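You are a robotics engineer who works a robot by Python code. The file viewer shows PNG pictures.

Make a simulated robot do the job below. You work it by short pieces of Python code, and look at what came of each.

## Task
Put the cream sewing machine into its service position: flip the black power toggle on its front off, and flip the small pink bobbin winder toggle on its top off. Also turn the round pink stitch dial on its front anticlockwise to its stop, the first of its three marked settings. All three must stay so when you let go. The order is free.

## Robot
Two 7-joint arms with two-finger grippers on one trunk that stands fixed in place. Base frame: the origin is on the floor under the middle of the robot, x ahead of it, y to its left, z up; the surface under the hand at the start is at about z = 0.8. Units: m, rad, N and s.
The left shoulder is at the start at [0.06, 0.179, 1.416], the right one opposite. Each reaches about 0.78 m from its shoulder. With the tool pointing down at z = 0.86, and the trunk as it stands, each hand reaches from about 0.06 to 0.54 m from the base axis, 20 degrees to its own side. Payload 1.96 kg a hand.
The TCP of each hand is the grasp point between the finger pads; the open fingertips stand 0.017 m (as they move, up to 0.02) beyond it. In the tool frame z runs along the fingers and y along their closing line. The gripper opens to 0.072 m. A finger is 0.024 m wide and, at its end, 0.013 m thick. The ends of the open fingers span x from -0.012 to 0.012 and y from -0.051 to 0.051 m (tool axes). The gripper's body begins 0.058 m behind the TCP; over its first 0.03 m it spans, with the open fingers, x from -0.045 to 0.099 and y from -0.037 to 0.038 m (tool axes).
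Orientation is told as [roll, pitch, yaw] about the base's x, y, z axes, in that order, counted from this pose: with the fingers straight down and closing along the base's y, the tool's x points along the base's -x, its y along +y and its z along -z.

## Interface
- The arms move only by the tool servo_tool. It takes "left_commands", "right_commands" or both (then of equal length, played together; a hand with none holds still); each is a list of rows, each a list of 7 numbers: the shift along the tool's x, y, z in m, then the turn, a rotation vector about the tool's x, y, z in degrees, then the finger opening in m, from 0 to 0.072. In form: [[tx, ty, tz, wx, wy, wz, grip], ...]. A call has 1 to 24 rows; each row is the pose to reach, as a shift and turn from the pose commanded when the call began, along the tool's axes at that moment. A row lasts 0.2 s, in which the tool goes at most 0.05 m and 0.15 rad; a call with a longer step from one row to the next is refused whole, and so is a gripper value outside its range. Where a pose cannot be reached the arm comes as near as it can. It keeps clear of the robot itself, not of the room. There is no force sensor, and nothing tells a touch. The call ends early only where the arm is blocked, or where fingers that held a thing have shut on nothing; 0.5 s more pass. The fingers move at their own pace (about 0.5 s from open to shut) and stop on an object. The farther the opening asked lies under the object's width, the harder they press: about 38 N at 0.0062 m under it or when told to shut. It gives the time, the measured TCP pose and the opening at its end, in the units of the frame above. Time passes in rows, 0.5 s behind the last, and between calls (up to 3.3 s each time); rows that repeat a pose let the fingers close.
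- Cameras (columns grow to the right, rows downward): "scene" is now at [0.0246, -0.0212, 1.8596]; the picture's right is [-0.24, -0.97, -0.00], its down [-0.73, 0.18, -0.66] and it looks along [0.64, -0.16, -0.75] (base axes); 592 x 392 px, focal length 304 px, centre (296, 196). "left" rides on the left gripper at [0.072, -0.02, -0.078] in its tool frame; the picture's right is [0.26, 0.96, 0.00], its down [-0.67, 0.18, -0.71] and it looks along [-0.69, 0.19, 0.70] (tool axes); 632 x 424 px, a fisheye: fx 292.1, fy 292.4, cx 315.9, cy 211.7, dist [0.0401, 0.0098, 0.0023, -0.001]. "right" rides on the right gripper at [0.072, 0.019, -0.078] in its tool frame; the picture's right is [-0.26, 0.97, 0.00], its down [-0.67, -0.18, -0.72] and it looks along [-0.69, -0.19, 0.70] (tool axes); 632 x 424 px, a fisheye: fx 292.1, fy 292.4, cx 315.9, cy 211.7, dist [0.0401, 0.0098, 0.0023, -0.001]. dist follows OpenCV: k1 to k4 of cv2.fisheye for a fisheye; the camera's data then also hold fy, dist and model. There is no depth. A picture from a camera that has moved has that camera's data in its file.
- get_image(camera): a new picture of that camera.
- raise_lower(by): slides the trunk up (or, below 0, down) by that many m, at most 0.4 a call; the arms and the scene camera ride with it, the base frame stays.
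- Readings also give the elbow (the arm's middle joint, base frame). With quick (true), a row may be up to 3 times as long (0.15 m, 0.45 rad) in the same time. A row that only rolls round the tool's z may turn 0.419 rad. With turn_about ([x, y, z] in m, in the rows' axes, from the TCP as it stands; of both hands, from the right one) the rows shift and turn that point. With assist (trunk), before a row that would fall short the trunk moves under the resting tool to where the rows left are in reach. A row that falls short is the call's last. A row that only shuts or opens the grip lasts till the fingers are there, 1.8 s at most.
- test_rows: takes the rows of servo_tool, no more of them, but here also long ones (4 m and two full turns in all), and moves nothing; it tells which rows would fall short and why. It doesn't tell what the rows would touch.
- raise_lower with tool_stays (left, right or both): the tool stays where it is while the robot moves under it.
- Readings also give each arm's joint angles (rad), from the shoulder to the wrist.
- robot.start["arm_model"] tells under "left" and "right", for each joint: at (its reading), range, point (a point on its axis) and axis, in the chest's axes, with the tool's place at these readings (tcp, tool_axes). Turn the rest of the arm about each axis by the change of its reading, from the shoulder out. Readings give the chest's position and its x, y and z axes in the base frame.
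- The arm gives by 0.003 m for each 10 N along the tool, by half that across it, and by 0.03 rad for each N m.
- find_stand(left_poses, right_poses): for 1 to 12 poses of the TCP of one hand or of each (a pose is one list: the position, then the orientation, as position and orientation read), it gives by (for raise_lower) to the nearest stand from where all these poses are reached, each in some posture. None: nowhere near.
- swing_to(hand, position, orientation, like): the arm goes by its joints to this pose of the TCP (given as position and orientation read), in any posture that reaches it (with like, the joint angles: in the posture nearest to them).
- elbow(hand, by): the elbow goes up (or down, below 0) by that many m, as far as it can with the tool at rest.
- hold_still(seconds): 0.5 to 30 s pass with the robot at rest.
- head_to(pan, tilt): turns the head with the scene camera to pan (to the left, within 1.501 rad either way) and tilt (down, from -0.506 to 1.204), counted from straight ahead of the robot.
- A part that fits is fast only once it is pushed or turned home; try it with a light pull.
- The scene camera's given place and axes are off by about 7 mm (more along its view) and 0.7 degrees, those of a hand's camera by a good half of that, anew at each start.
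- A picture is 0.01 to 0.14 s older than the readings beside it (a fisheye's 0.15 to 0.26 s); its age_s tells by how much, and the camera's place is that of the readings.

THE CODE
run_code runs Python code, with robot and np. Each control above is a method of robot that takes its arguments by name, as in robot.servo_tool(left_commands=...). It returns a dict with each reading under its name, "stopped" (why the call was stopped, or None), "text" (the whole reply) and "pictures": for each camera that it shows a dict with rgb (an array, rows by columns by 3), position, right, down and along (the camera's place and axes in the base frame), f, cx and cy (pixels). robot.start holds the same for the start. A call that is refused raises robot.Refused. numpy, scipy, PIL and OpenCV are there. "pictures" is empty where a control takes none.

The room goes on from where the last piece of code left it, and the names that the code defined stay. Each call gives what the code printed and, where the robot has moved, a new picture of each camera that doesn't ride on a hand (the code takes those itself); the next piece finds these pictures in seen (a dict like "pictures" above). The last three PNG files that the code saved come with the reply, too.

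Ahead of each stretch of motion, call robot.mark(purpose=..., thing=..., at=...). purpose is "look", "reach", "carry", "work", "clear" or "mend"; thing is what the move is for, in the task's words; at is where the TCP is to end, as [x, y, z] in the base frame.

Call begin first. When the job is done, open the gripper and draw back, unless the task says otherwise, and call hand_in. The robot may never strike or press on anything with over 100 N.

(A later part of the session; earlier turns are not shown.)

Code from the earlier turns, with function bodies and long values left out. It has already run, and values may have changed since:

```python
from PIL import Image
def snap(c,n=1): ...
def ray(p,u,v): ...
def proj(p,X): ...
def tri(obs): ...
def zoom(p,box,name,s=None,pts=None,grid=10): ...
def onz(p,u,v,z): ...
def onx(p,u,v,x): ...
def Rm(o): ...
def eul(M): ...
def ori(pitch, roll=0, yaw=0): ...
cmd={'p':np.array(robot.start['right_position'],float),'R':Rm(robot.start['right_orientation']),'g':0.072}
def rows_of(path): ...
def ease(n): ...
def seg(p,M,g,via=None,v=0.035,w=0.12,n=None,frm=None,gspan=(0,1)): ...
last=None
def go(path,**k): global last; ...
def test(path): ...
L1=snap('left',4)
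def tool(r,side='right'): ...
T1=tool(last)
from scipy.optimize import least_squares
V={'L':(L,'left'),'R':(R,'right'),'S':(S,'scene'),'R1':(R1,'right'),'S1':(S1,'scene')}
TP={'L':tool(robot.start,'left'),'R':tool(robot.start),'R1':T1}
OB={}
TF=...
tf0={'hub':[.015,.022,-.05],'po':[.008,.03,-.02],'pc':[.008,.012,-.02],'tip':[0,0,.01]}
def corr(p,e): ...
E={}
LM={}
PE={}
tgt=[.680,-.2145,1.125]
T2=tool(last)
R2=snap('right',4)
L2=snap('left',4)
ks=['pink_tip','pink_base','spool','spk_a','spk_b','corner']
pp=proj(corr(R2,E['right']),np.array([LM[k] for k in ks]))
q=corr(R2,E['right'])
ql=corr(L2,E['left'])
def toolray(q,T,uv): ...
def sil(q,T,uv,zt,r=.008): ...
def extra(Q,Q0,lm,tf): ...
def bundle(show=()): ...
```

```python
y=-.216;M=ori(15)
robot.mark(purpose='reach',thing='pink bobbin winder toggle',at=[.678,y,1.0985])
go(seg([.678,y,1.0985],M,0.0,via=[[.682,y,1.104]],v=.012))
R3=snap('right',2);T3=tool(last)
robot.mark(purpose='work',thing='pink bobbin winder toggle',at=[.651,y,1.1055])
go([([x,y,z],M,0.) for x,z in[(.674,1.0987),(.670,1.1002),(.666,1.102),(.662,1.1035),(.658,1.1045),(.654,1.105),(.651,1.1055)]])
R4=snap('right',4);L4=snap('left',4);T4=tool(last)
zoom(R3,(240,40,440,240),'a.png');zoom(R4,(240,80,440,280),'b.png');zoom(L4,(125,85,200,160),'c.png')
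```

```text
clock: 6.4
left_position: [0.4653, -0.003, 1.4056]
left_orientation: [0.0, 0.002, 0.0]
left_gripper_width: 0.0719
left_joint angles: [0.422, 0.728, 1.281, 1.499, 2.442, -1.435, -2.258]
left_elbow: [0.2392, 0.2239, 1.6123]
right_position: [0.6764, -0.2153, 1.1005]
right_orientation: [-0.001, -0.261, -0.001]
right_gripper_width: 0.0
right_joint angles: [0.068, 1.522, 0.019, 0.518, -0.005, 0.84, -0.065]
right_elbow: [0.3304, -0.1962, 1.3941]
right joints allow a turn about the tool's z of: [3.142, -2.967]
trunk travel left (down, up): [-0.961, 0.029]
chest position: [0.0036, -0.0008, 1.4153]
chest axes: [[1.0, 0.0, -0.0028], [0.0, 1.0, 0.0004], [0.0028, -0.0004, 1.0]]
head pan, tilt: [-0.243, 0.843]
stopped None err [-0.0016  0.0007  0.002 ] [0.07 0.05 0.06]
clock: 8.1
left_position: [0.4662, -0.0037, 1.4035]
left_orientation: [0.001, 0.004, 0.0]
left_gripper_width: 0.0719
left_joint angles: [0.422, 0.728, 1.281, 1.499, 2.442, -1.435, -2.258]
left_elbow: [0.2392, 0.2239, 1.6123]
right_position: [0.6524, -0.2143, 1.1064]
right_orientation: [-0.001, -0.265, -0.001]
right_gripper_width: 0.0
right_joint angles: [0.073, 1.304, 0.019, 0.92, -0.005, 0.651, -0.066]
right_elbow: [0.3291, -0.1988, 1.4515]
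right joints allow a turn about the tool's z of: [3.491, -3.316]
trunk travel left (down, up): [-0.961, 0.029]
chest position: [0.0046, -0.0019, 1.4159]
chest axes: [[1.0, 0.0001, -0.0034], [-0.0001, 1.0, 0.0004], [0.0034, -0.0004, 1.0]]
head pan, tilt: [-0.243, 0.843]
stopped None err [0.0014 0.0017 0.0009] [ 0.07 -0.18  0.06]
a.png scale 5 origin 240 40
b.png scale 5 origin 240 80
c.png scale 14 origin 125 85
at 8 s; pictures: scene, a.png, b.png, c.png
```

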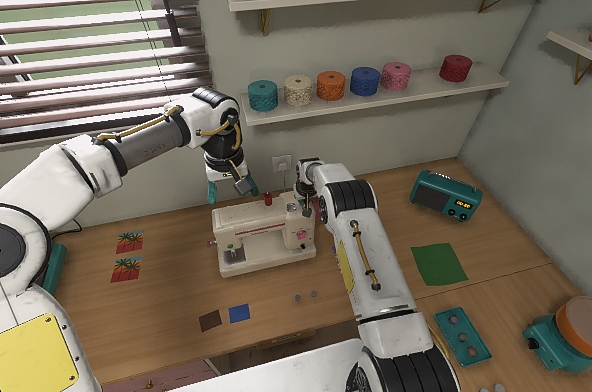

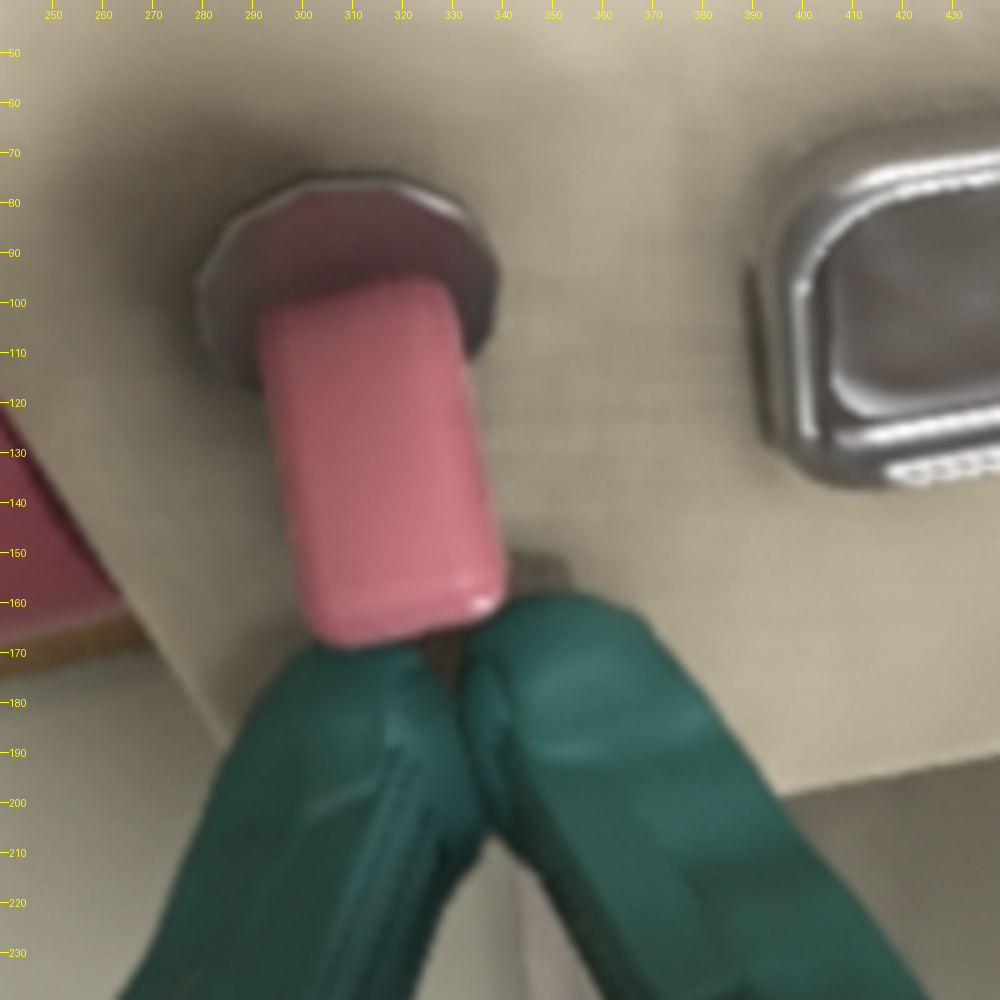

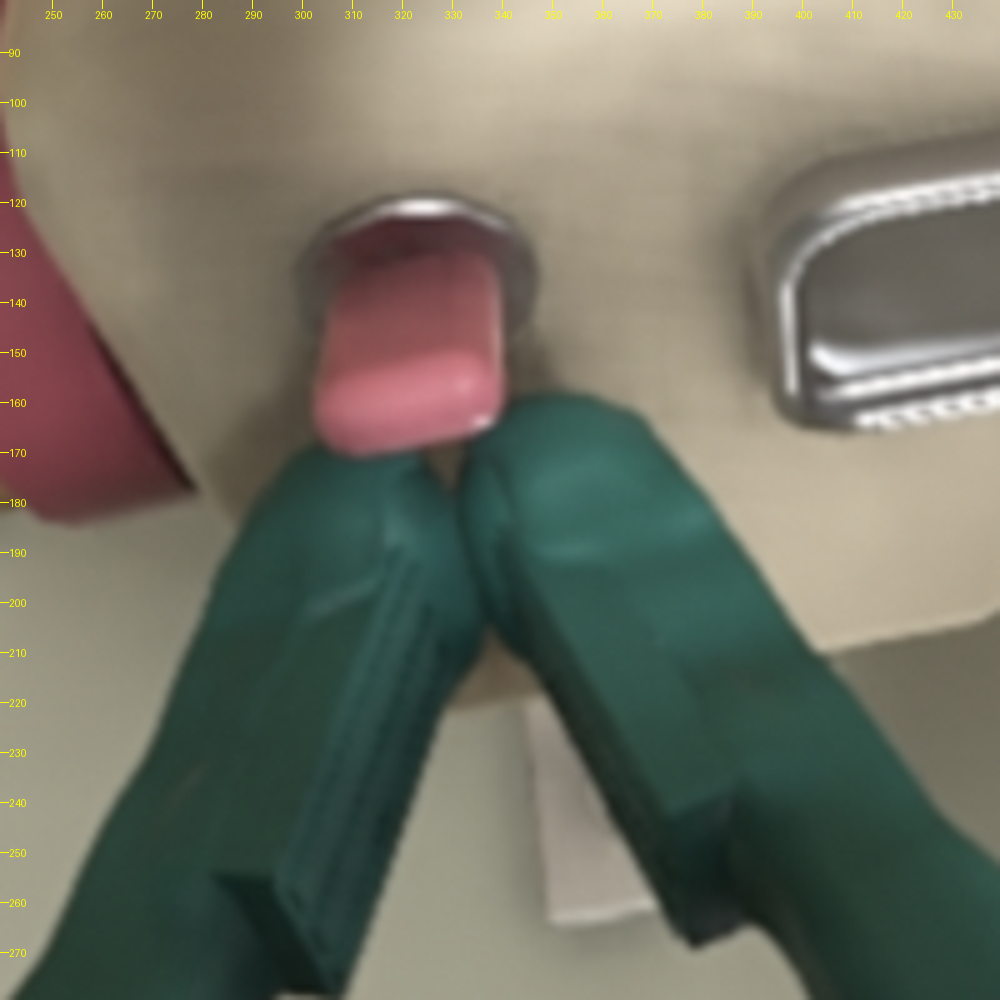

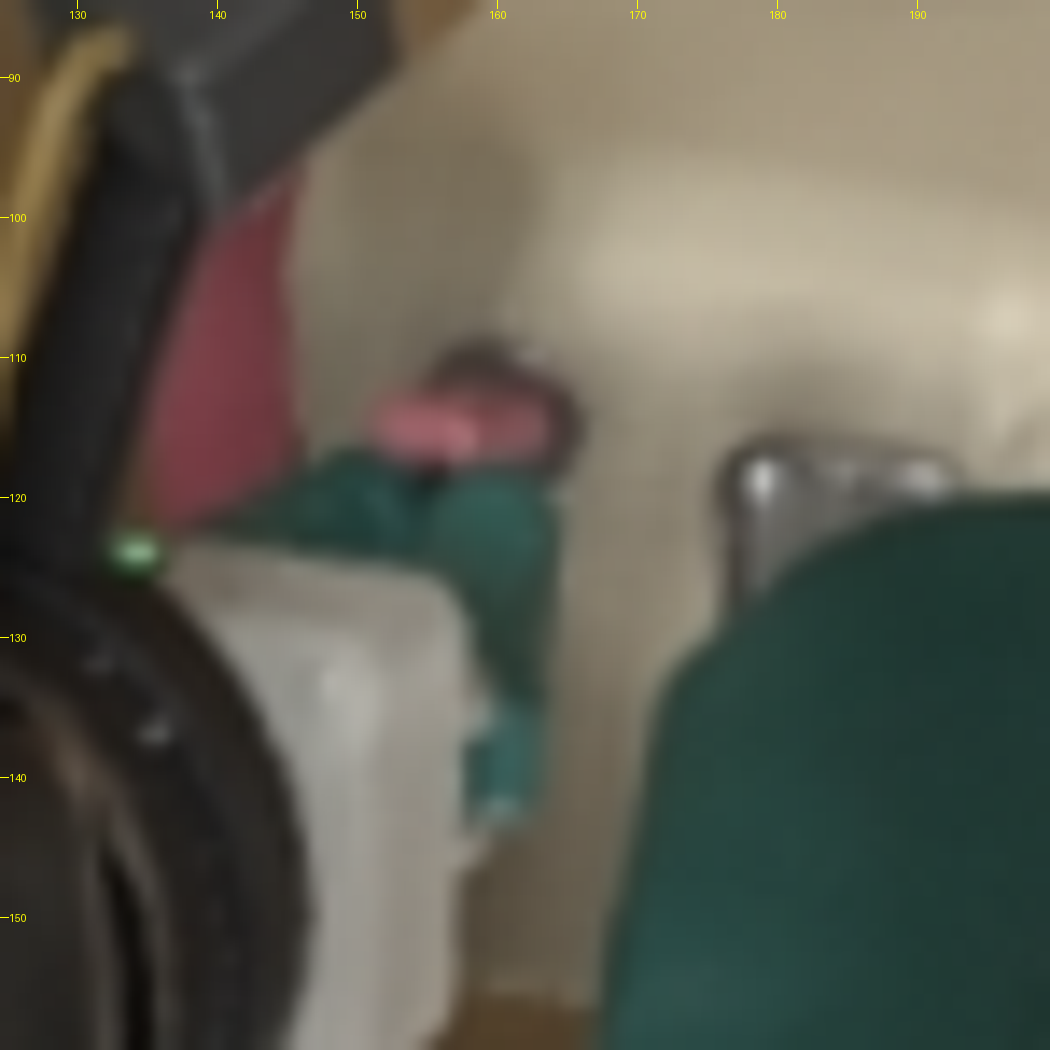

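```python
q=corr(R4,E['right']);ql=corr(L2,E['left']+PE['L2']);B=LM['pink_base']
def lever(a,l=.0222): return B+l*np.array([np.sin(np.radians(a)),0,np.cos(np.radians(a))])
print('base',proj(q,B),proj(ql,B),'seen (322.8,136.5)')
for a in (30,0,-10,-15,-20,-25,-30): print(a,proj(q,lever(a)).round(1),proj(ql,lever(a)).round(1))
q3=corr(R3,E['right']);print('R3',proj(q3,B),proj(q3,lever(30)),'seen (308.7,99) (321,160)')
print(tri([(q3,308.7,99),(q,322.8,136.5),(corr(R2,E['right']),303.6,59.5)]))
```

```text
base [[325.2354277  137.61998971]] [[160.12642987 114.54587552]] seen (322.8,136.5)
30 [[335.1 188.5]] [[155.7 126.2]]
0 [[329.9 179.6]] [[154.5 121.2]]
-10 [[327.6 173.1]] [[154.4 118.9]]
-15 [[326.4 169.2]] [[154.4 117.8]]
-20 [[325.1 165. ]] [[154.5 116.6]]
-25 [[323.7 160.4]] [[154.7 115.3]]
-30 [[322.4 155.6]] [[154.8 114.1]]
R3 [[310.25057541 105.71799477]] [[322.07266054 166.81951772]] seen (308.7,99) (321,160)
(array([ 0.6475, -0.2161,  1.0738]), [0.0014, 0.0006, 0.0008])
at 8 s; pictures: none, as the robot has not moved
```

```python
robot.mark(purpose='work',thing='pink bobbin winder toggle',at=[.6485,y,1.106])
go([([.6485,y,1.106],M,0.)])
R5=snap('right',4);T5=tool(last)
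robot.mark(purpose='clear',thing='pink bobbin winder toggle',at=[.640,y,1.133])
go(seg([.640,y,1.133],ori(20),0.,via=[[.650,y,1.125]],v=.015))
R6=snap('right',4);L6=snap('left',4);T6=tool(last)
zoom(R5,(240,80,440,280),'a.png');zoom(R6,(240,30,440,230),'b.png');zoom(L6,(125,85,200,160),'c.png')
for p in (R5,R6):
    q=corr(p,E['right']);print(proj(q,B).round(1),[(a,proj(q,lever(a)).round(1).tolist()) for a in(-20,-25,-30,-35)])
pa=seg([.55,-.196,.97],ori(90,60),.03,via=[[.55,-.21,1.15],[.53,-.2,1.03]])
print(len(pa));test(pa+[([.593,-.196,.97],ori(90,60),.03),([.593,-.196,.97],ori(90,0),.03),([.593,-.196,.97],ori(90,-70),.03),([.55,-.196,.97],ori(90,-70),.03),([.58,-.2,.93],ori(60,0),.03),([.58,-.2,.90],ori(60,0),.03)])
```

```text
clock: 8.6
left_position: [0.4671, -0.0039, 1.4041]
left_orientation: [0.002, 0.004, 0.0]
left_gripper_width: 0.0719
left_joint angles: [0.424, 0.726, 1.283, 1.501, 2.442, -1.433, -2.257]
left_elbow: [0.2392, 0.2239, 1.6123]
right_position: [0.6513, -0.2139, 1.1086]
right_orientation: [-0.003, -0.268, -0.001]
right_gripper_width: 0.0
right_joint angles: [0.072, 1.286, 0.019, 0.949, -0.005, 0.635, -0.065]
right_elbow: [0.3265, -0.1967, 1.4573]
right joints allow a turn about the tool's z of: [3.491, -3.316]
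trunk travel left (down, up): [-0.961, 0.029]
chest position: [0.0078, -0.0003, 1.4158]
chest axes: [[1.0, 0.0001, -0.0047], [-0.0001, 1.0, 0.0006], [0.0047, -0.0006, 1.0]]
head pan, tilt: [-0.243, 0.843]
stopped None err [0.0028 0.0021 0.0026] [ 0.19 -0.36  0.06]
clock: 10.1
left_position: [0.4654, -0.0033, 1.4037]
left_orientation: [0.001, 0.002, 0.0]
left_gripper_width: 0.0719
left_joint angles: [0.419, 0.73, 1.279, 1.496, 2.44, -1.435, -2.258]
left_elbow: [0.2474, 0.2237, 1.6119]
right_position: [0.6383, -0.216, 1.1333]
right_orientation: [0.003, -0.347, 0.001]
right_gripper_width: 0.0
right_joint angles: [0.093, 1.129, 0.035, 1.187, 0.0, 0.476, -0.086]
right_elbow: [0.3169, -0.2005, 1.4984]
right joints allow a turn about the tool's z of: [3.665, -3.491]
trunk travel left (down, up): [-0.961, 0.029]
chest position: [0.0041, -0.0004, 1.4149]
chest axes: [[1.0, 0.0, -0.0027], [0.0, 1.0, 0.0004], [0.0027, -0.0004, 1.0]]
head pan, tilt: [-0.243, 0.843]
stopped None err [-0.0017  0.      0.0003] [-0.19  0.12 -0.05]
a.png scale 5 origin 240 80
b.png scale 5 origin 240 30
c.png scale 14 origin 125 85
[[324.5 137.4]] [(-20, [[324.2, 164.6]]), (-25, [[322.9, 160.1]]), (-30, [[321.6, 155.3]]), (-35, [[320.3, 150.3]])]
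[[325.2 111.1]] [(-20, [[326.4, 132.7]]), (-25, [[325.3, 129.0]]), (-30, [[324.2, 125.1]]), (-35, [[323.2, 121.0]])]
17
right hand would fall short: row 18, 19, 20 (row 18: the arm would meet the robot's body; short by 0.02 m and 0.0 rad; another posture of the arm reaches the last pose; with assist the robot looks for a place from which the rows are in reach)
at 10 s; pictures: scene, a.png, b.png, c.png
```

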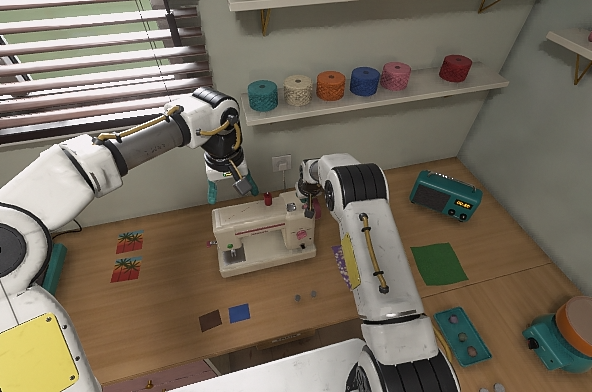

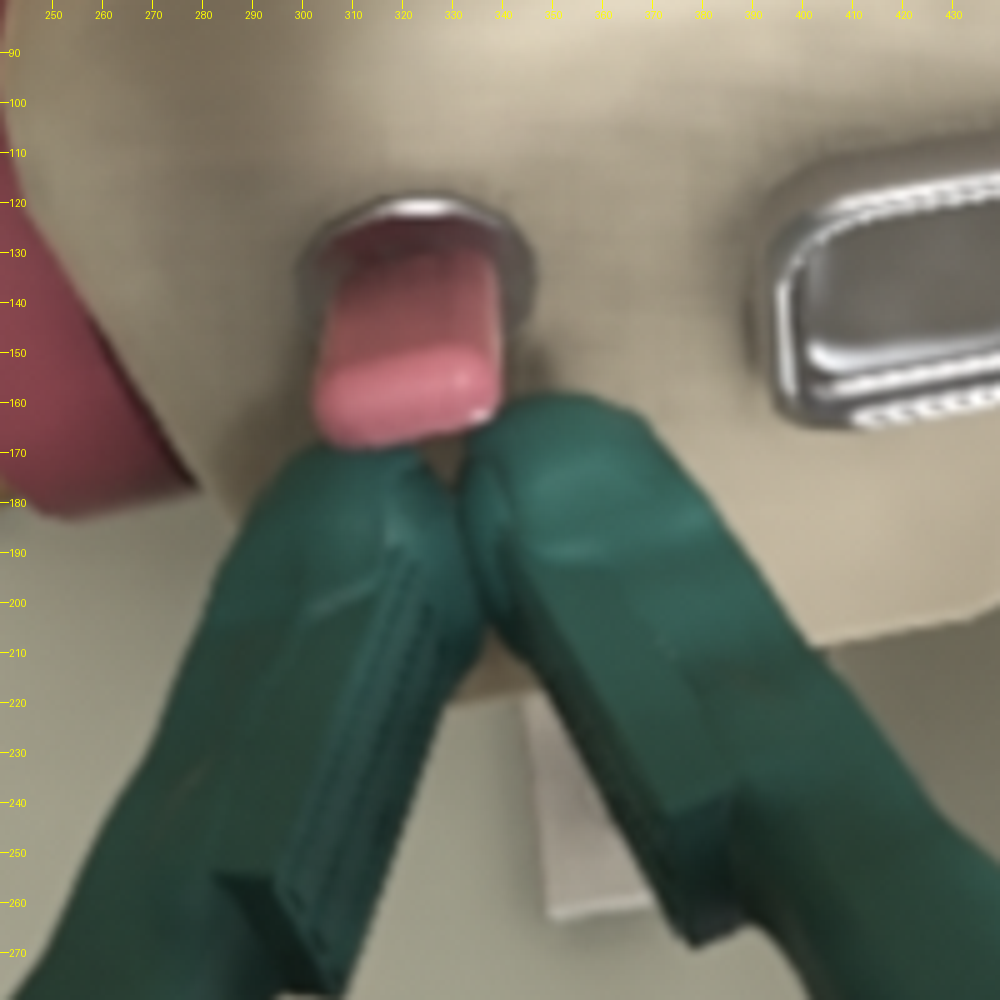

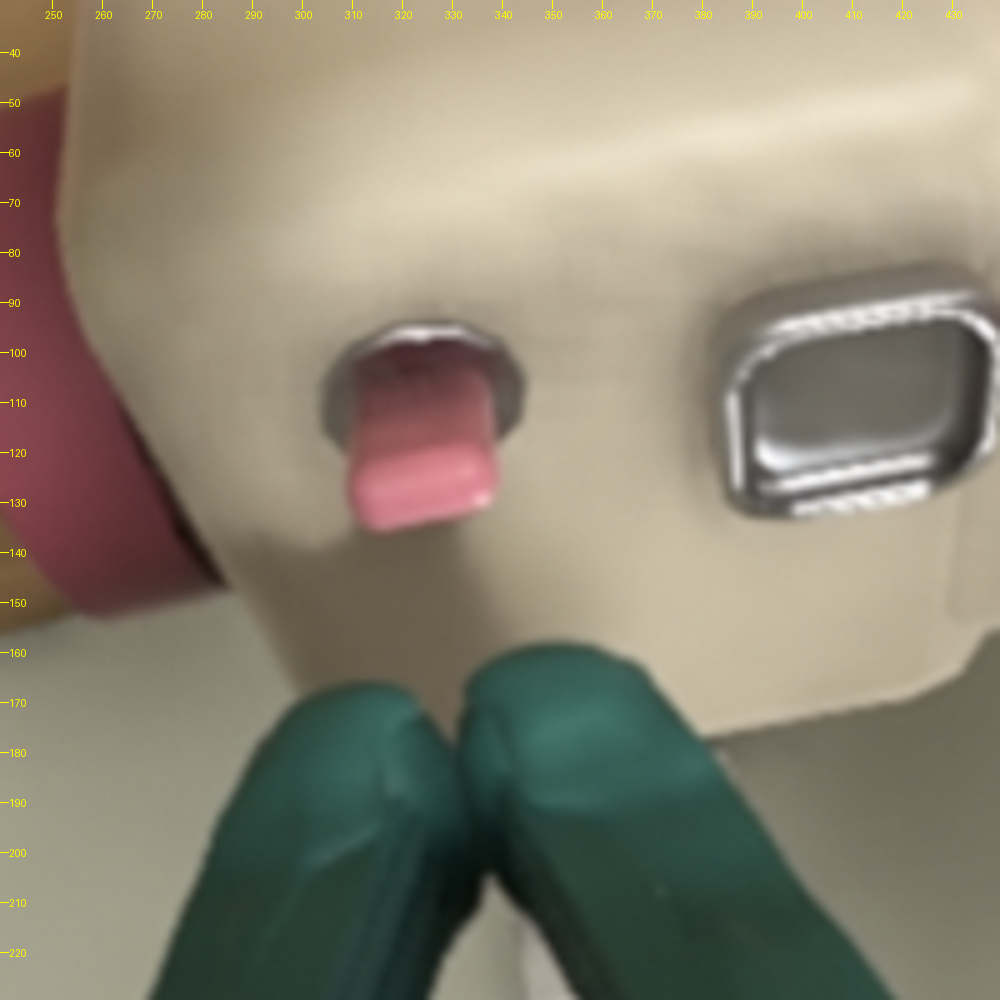

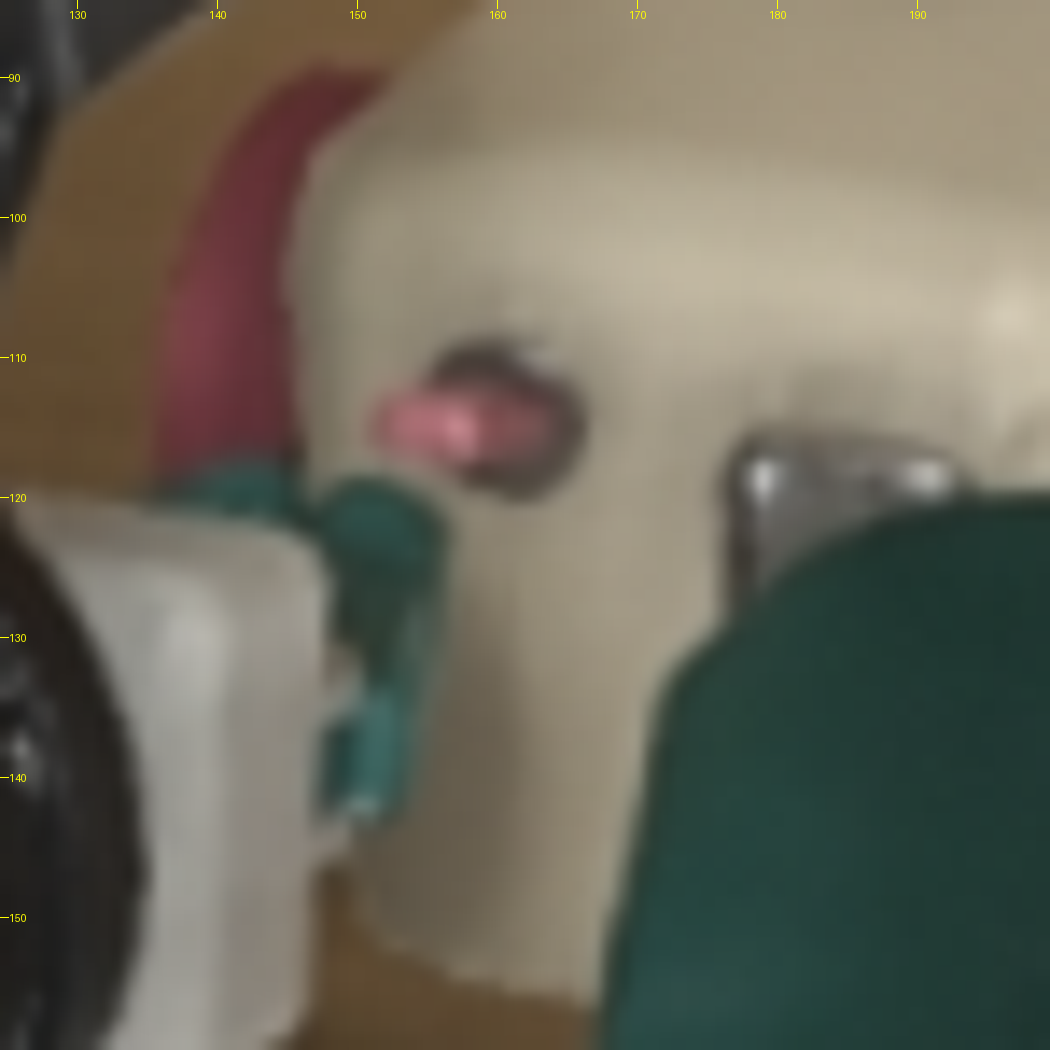

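```python
pa=seg([.545,-.196,1.133],ori(90,58),.032,via=[[.59,-.206,1.145]],w=.14)
print(len(pa));t=robot.test_rows(right_commands=rows_of(pa))['text'];print(t)
if 'every row' in t:
    robot.mark(purpose='reach',thing='pink stitch dial',at=[.545,-.196,.970])
    go(pa)
    R7=snap('right',4);T7=tool(last)
    r=robot.raise_lower(by=-.163);last=r;print(r['text'])
    cmd['p']=cmd['p']+[0,0,-.163]
    R8=snap('right',4);L8=snap('left',4);S8=snap('scene',4);T8=tool(last)
    Image.fromarray(R7['rgb']).resize((1264,848),Image.BICUBIC).save('a.png')
    Image.fromarray(R8['rgb']).resize((1264,848),Image.BICUBIC).save('b.png')
    zoom(L8,(40,30,240,230),'c.png')
```

```text
14
every row is in reach
clock: 13.5
left_position: [0.465, -0.0049, 1.4042]
left_orientation: [0.002, 0.002, 0.0]
left_gripper_width: 0.0719
left_joint angles: [0.417, 0.731, 1.278, 1.492, 2.44, -1.436, -2.26]
left_elbow: [0.244, 0.2223, 1.6104]
right_position: [0.5438, -0.1957, 1.1338]
right_orientation: [1.567, -0.557, -1.568]
right_gripper_width: 0.0308
right_joint angles: [1.019, 1.752, 0.777, 1.854, -0.808, -1.197, 0.173]
right_elbow: [0.2175, -0.3875, 1.3423]
right joints allow a turn about the tool's z of: [2.967, -4.887]
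trunk travel left (down, up): [-0.961, 0.029]
chest position: [0.0027, -0.0013, 1.4159]
chest axes: [[1.0, 0.0, -0.002], [0.0, 1.0, 0.0008], [0.002, -0.0008, 1.0]]
head pan, tilt: [-0.243, 0.843]
stopped None err [-0.0012  0.0003  0.0008] [0.13 0.14 0.09]
clock: 16.1
left_position: [0.4646, -0.0037, 1.2422]
left_orientation: [0.001, 0.002, 0.0]
left_gripper_width: 0.0719
left_joint angles: [0.417, 0.731, 1.276, 1.494, 2.44, -1.435, -2.262]
left_elbow: [0.2437, 0.2239, 1.4449]
right_position: [0.5454, -0.1954, 0.9697]
right_orientation: [1.567, -0.557, -1.566]
right_gripper_width: 0.0308
right_joint angles: [1.028, 1.761, 0.785, 1.854, -0.815, -1.185, 0.164]
right_elbow: [0.2151, -0.3844, 1.175]
trunk travel left (down, up): [-0.798, 0.192]
chest position: [0.0027, -0.0011, 1.2525]
chest axes: [[1.0, 0.0, -0.0019], [0.0, 1.0, 0.0007], [0.0019, -0.0007, 1.0]]
head pan, tilt: [-0.243, 0.843]
c.png scale 5 origin 40 30
at 16 s; pictures: scene, a.png, b.png, c.png
```

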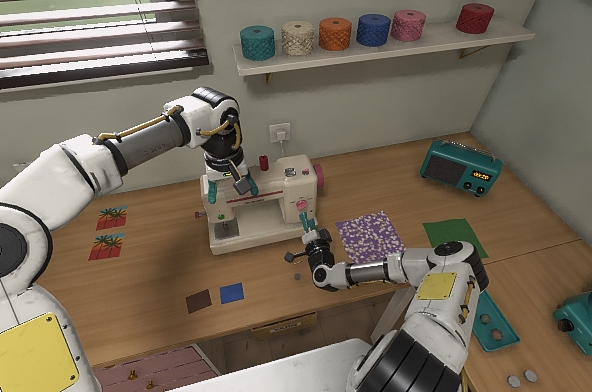

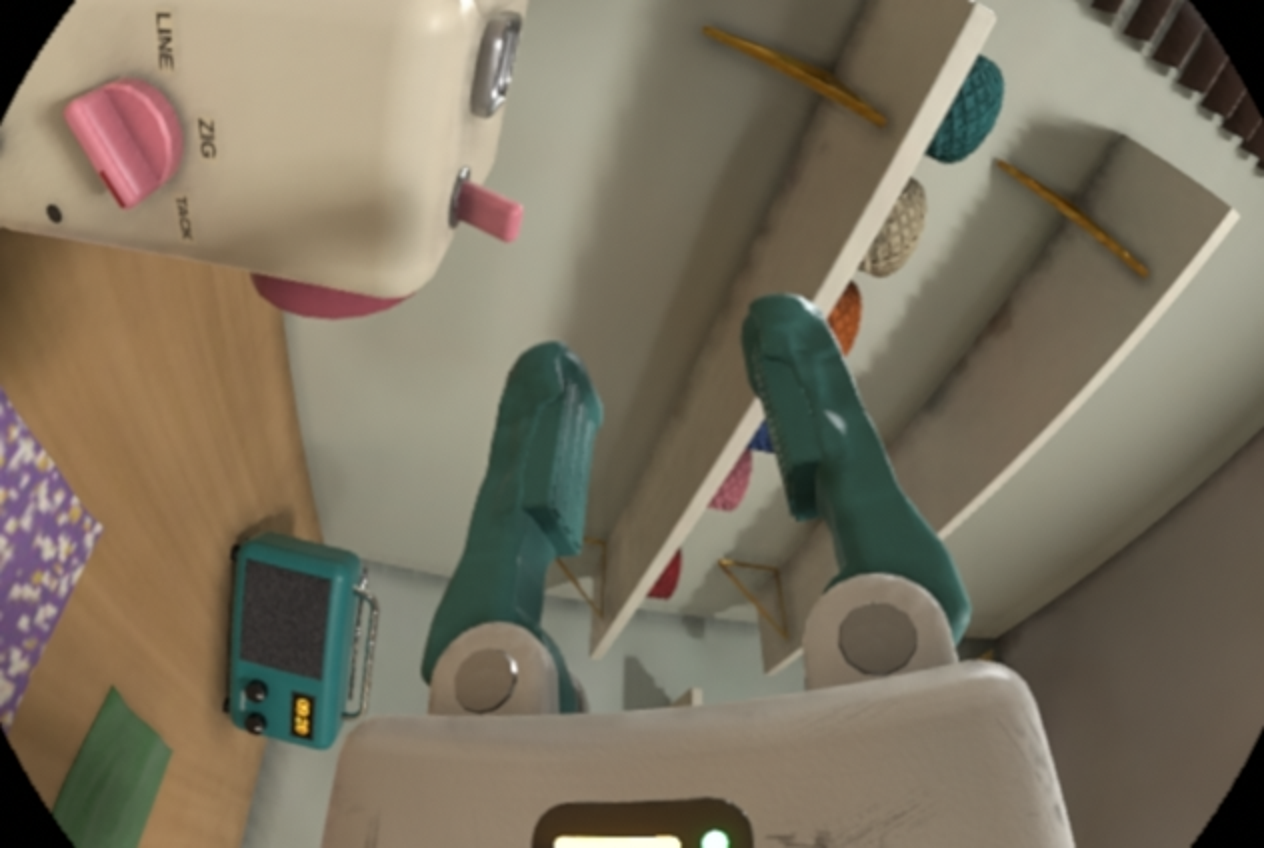

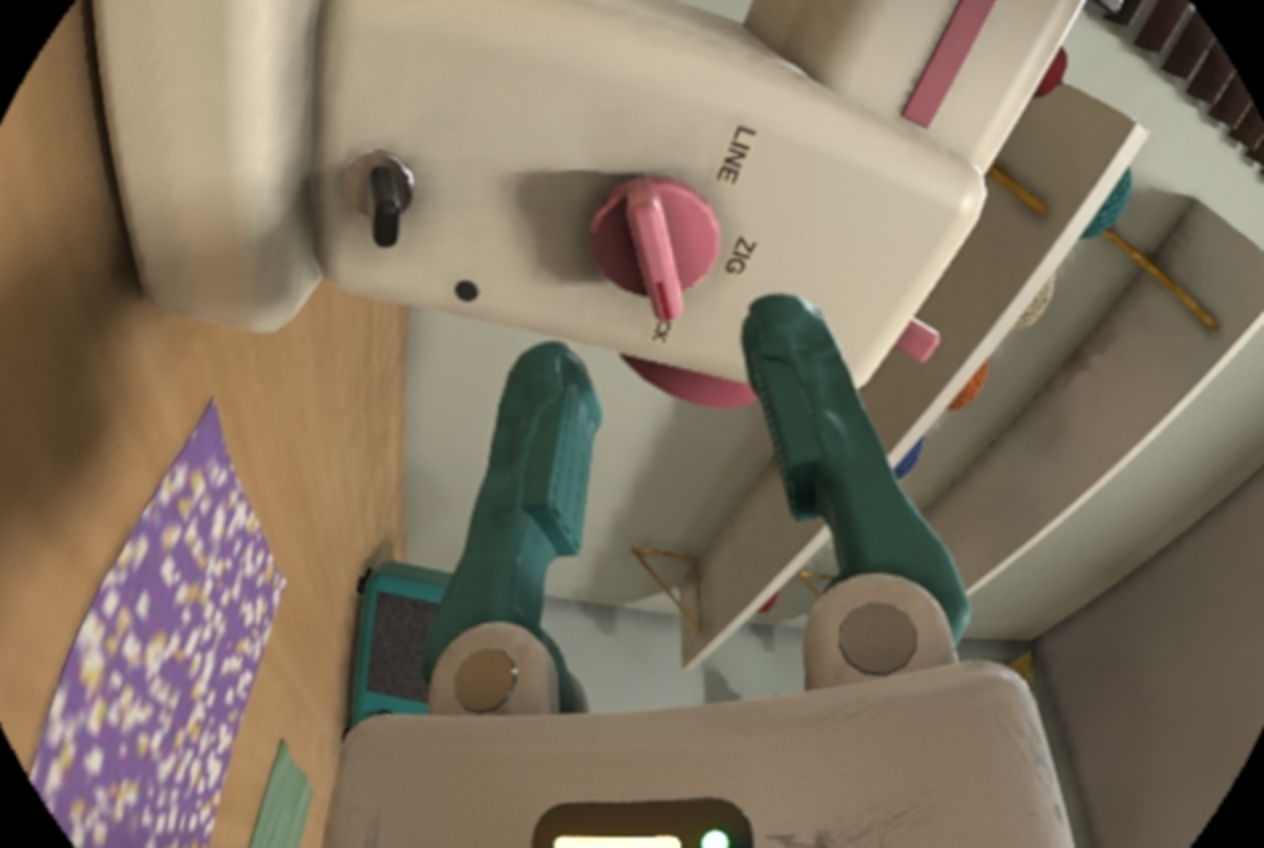

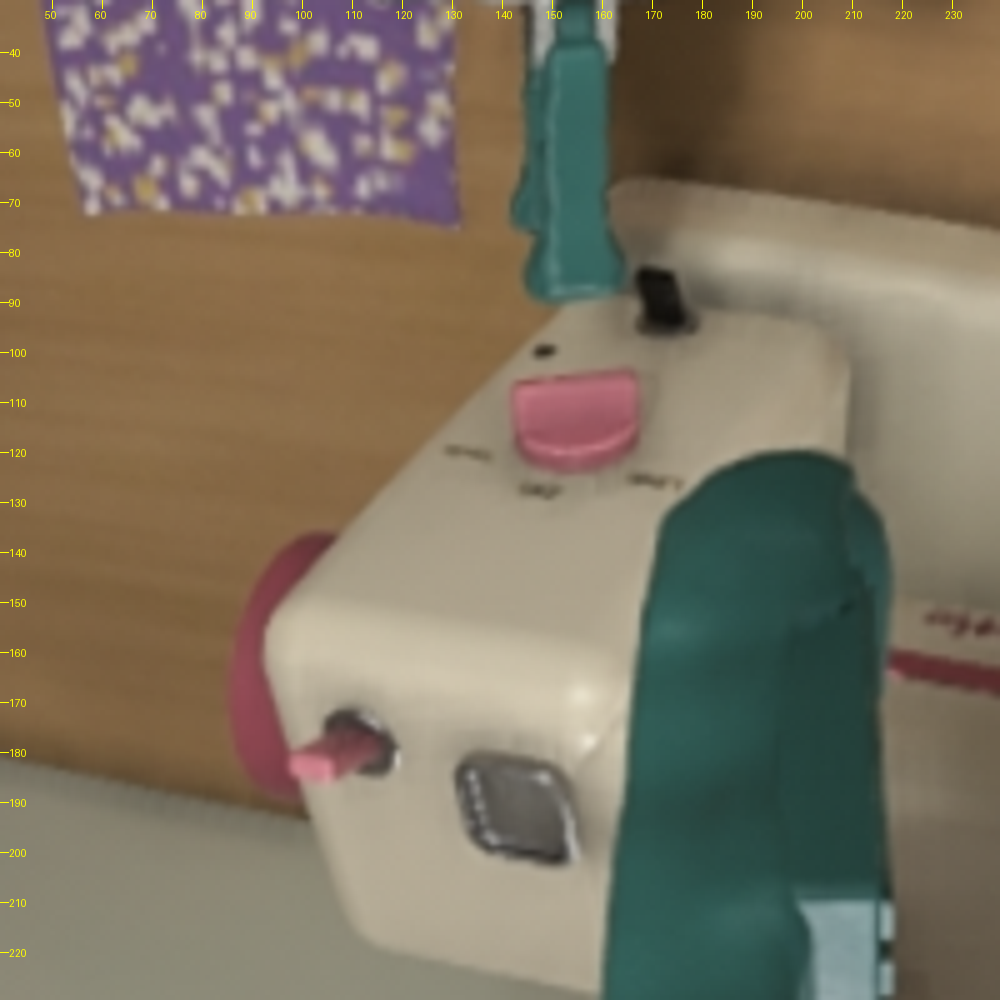

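```python
ks=['mark_top','mark_right','mark_left','dot','black_tip','dial_bar_l','dial_bar_r']
X=np.array([LM[k] for k in ks])
zoom(R8,(160,50,400,190),'a.png',s=6,pts=proj(corr(R8,E['right']),X))
zoom(R7,(0,0,140,135),'b.png',pts=proj(corr(R7,E['right']),X))
zoom(L8,(120,65,200,145),'c.png',pts=proj(corr(L8,E['left']),X))
```

```text
a.png scale 6 origin 160 50
b.png scale 7 origin 0 0
c.png scale 13 origin 120 65
at 16 s; pictures: a.png, b.png, c.png
```

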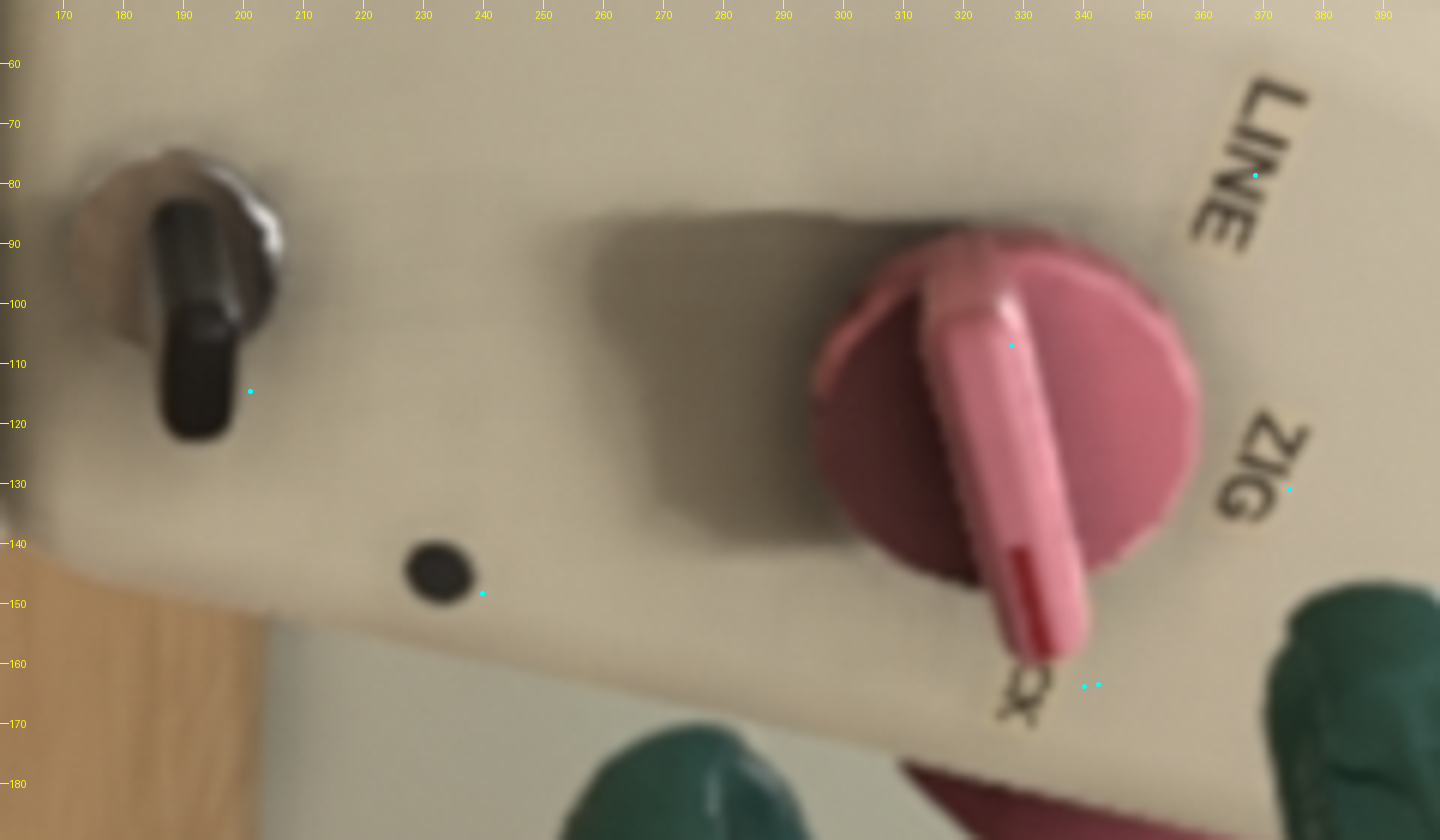

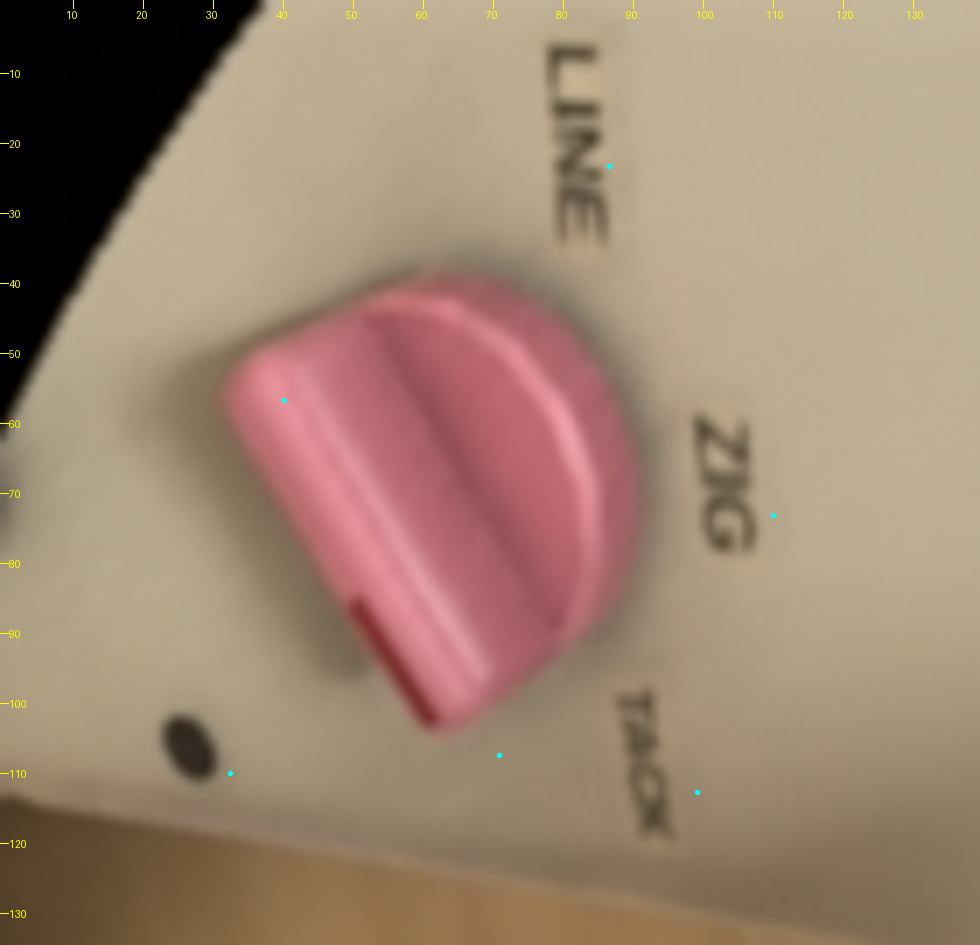

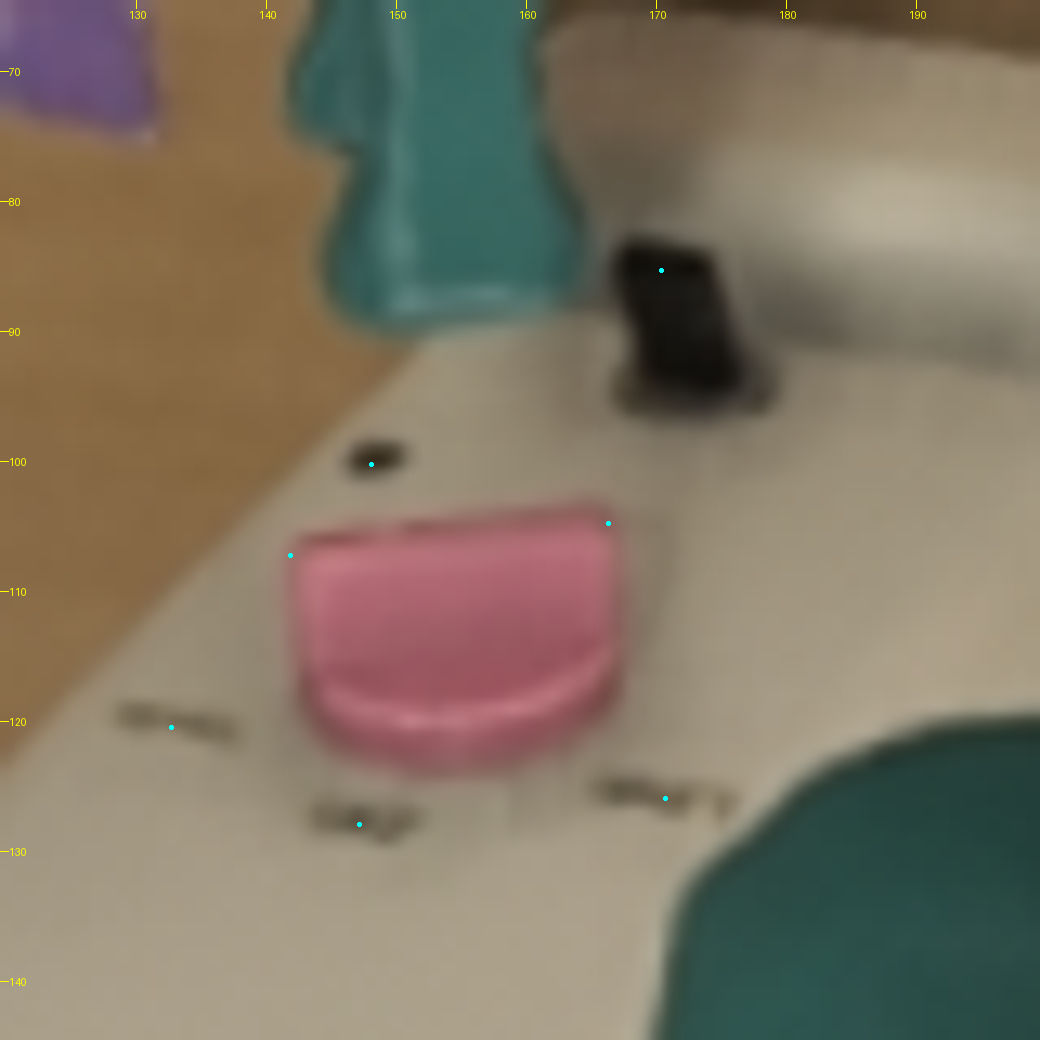

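```python
V.update(R7=(R7,'right'),R8=(R8,'right'),L8=(L8,'left'),R6=(R6,'right'),R3=(R3,'right'))
def add(k,**o): OB.setdefault(k,{}).update(o)
add('mark_top',R8=(370,127.5),R7=(103.2,69),L8=(147.5,127.5))
add('mark_left',R8=(367.6,77),R7=(82,20),L8=(170.6,125.7))
add('mark_right',R7=(91.6,108.5),L8=(133,120))
add('dot',R8=(232.7,144.8),R7=(26.6,106.3),L8=(148.3,99.7))
add('black_tip',R8=(192.6,112.5),L8=(170.4,84.8))
add('black_base',R8=(188.6,92.3),L8=(172.9,93.5))
add('ptr_in',R8=(329.2,140.7),R7=(50.6,85),L8=(151,105.2))
add('ptr_out',R8=(333.4,159),R7=(61.3,103),L8=(143,106))
add('pink_base',R7=(230.5,99),L8=(111.8,177.8),R6=(323.8,109.5),R3=(308.7,99))
add('pink_tip',R3=(321,160))
add('pink_off',R7=(257.5,111),R8=(465,173),L8=(101.8,182.8),R6=(324.5,127.5))
add('purple_c',R8=(106,198.5),L8=(131.8,75.5))
add('purple_far',R8=(143,290.5),R7=(51,263),L8=(56.5,72.8))
add('green_a',R8=(141,369),R7=(56.5,342.5))
add('spk_a',R8=(189,295.5),R7=(123,279.5));add('spk_b',R7=(164.5,289.5));add('spk_c',R7=(119.5,329))
bundle(show=['mark_top','mark_left','mark_right','dot','black_tip','black_base','ptr_in','ptr_out','dial_bar_l','dial_bar_r','pink_base','pink_tip','pink_off','purple_c','plate'])
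for n in('R7','R8','L8'):print(n,PE[n].round(4))
for pe in (PE['R8'],0):
    q=corr(R8,E['right']+pe);xf=LM['dot'][0];xt=LM['ptr_in'][0]
    rim=[(294.7,121),(297,133),(304,140.5),(314,146),(344,143.5),(352.5,137),(357.5,128),(359.3,119)]
    pts=np.array([onx(q,*u,xf-.005) for u in rim])[:,1:]
    s=least_squares(lambda c:np.linalg.norm(pts-c[:2],axis=1)-c[2],[-.196,.97,.017]);print('disc',s.x.round(4))
    a,b=onx(q,321.8,102,xt+.001),onx(q,333.8,160,xt+.001);print('bar',a,b,(a+b)/2,np.degrees(np.arctan2(a[1]-b[1],b[2]-a[2])),'thick',np.linalg.norm(onx(q,318.7,131,xt+.002)-onx(q,336,127.5,xt+.002)))
```

```text
res dial_bar_r S [ 0.2 -1.3]
res po L [ 0.  -1.9]
extra [ 0.5 -0.3  0.  -0.2  0.3  0.2  0.2 -0.1  0.  -0.2  0.1  0.3 -0.  -0.3]
left [ 1.   3.3 10.9] [-0.08 -0.25  0.2 ]
right [-8.4 -3.5  1.4] [-0.04 -0.14 -0.21]
scene [ 3.2 -1.9 -2.6] [-0.03  0.4   0.5 ]
mark_top [ 0.6207 -0.1959  0.9948] [1.  0.7 0.9]
mark_left [ 0.6208 -0.1673  0.9816] [1.  0.7 0.9]
mark_right [ 0.6205 -0.2248  0.982 ] [1.5 1.  1.5]
dot [ 0.6208 -0.2314  0.9185] [1.1 0.9 1.1]
black_tip [ 0.5993 -0.2016  0.8986] [1.3 0.9 1.2]
black_base [ 0.6192 -0.2011  0.8889] [1.9 1.2 1.3]
ptr_in [ 0.5999 -0.1998  0.9703] [1.  0.8 0.9]
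ptr_out [ 0.5998 -0.2103  0.9762] [1.  0.8 0.9]
dial_bar_l [ 0.6006 -0.1814  0.9602] [2.2 1.2 3.5]
dial_bar_r [ 0.5995 -0.2107  0.9782] [2.1 1.2 3.3]
pink_base [ 0.6509 -0.216   1.0706] [0.9 0.6 0.9]
pink_tip [ 0.6621 -0.216   1.0905] [1.3 0.6 1.5]
pink_off [ 0.6416 -0.2158  1.091 ] [0.9 0.6 0.8]
purple_c [ 0.6366 -0.3292  0.7997] [1.5 1.6 1.9]
plate [0.6208 0.0137 0.8658] [2.8 1.7 4.7]
hub [ 0.0087  0.0242 -0.0507]
po [ 0.0075  0.0284 -0.022 ]
pc [ 0.0074  0.0119 -0.0245]
tip [0.    0.    0.011]
R7 [ 0.0007  0.0006  0.0003 -0.0003  0.0018 -0.0006]
R8 [-0.0002 -0.0001 -0.0003 -0.0006 -0.0011  0.0002]
L8 [ 0.      0.0004  0.0001 -0.0004  0.0003 -0.0003]
disc [-0.1974  0.9685  0.0181]
bar [ 0.6009 -0.1807  0.9603] [ 0.6009 -0.2115  0.9769] [ 0.6009 -0.1961  0.9686] 61.67706236150026 thick 0.009055385138137438
disc [-0.1974  0.9688  0.0181]
bar [ 0.6009 -0.1807  0.9606] [ 0.6009 -0.2115  0.9773] [ 0.6009  -0.1961   0.96895] 61.53310576811958 thick 0.009106591019695586
at 16 s; pictures: none, as the robot has not moved
```

```python
tgt=[.593,-.1965,.9685]
pa=seg(tgt,ori(90,60),.022,v=.02)
test(pa+[(tgt,ori(90,0),.022),(tgt,ori(90,-66),.022)])
robot.mark(purpose='reach',thing='pink stitch dial',at=tgt)
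go(pa)
R9=snap('right',4);L9=snap('left',4);T9=tool(last)
q=corr(R9,E['right'])
zoom(R9,(230,90,430,260),'a.png',pts=proj(q,np.array([LM['ptr_in'],LM['ptr_out'],LM['mark_left'],LM['mark_top'],T9[0]+T9[1]@[0,0,.007]])))
zoom(L9,(120,65,200,145),'c.png')
```

```text
every row is in reach
clock: 17.8
left_position: [0.4651, -0.0036, 1.2417]
left_orientation: [0.002, 0.002, 0.0]
left_gripper_width: 0.0719
left_joint angles: [0.417, 0.731, 1.274, 1.492, 2.44, -1.435, -2.262]
left_elbow: [0.2437, 0.2239, 1.4449]
right_position: [0.5925, -0.1971, 0.9668]
right_orientation: [1.569, -0.522, -1.564]
right_gripper_width: 0.0207
right_joint angles: [0.932, 1.791, 0.855, 1.665, -0.784, -1.086, 0.25]
right_elbow: [0.2343, -0.3703, 1.1726]
right joints allow a turn about the tool's z of: [2.443, -4.887]
trunk travel left (down, up): [-0.798, 0.192]
chest position: [0.0031, -0.0011, 1.2525]
chest axes: [[1.0, 0.0, -0.0022], [0.0, 1.0, 0.0007], [0.0022, -0.0007, 1.0]]
head pan, tilt: [-0.243, 0.843]
stopped None err [-0.0005 -0.0006 -0.0017] [-0.09  0.34  0.09]
a.png scale 5 origin 230 90
c.png scale 13 origin 120 65
at 18 s; pictures: scene, a.png, c.png
```

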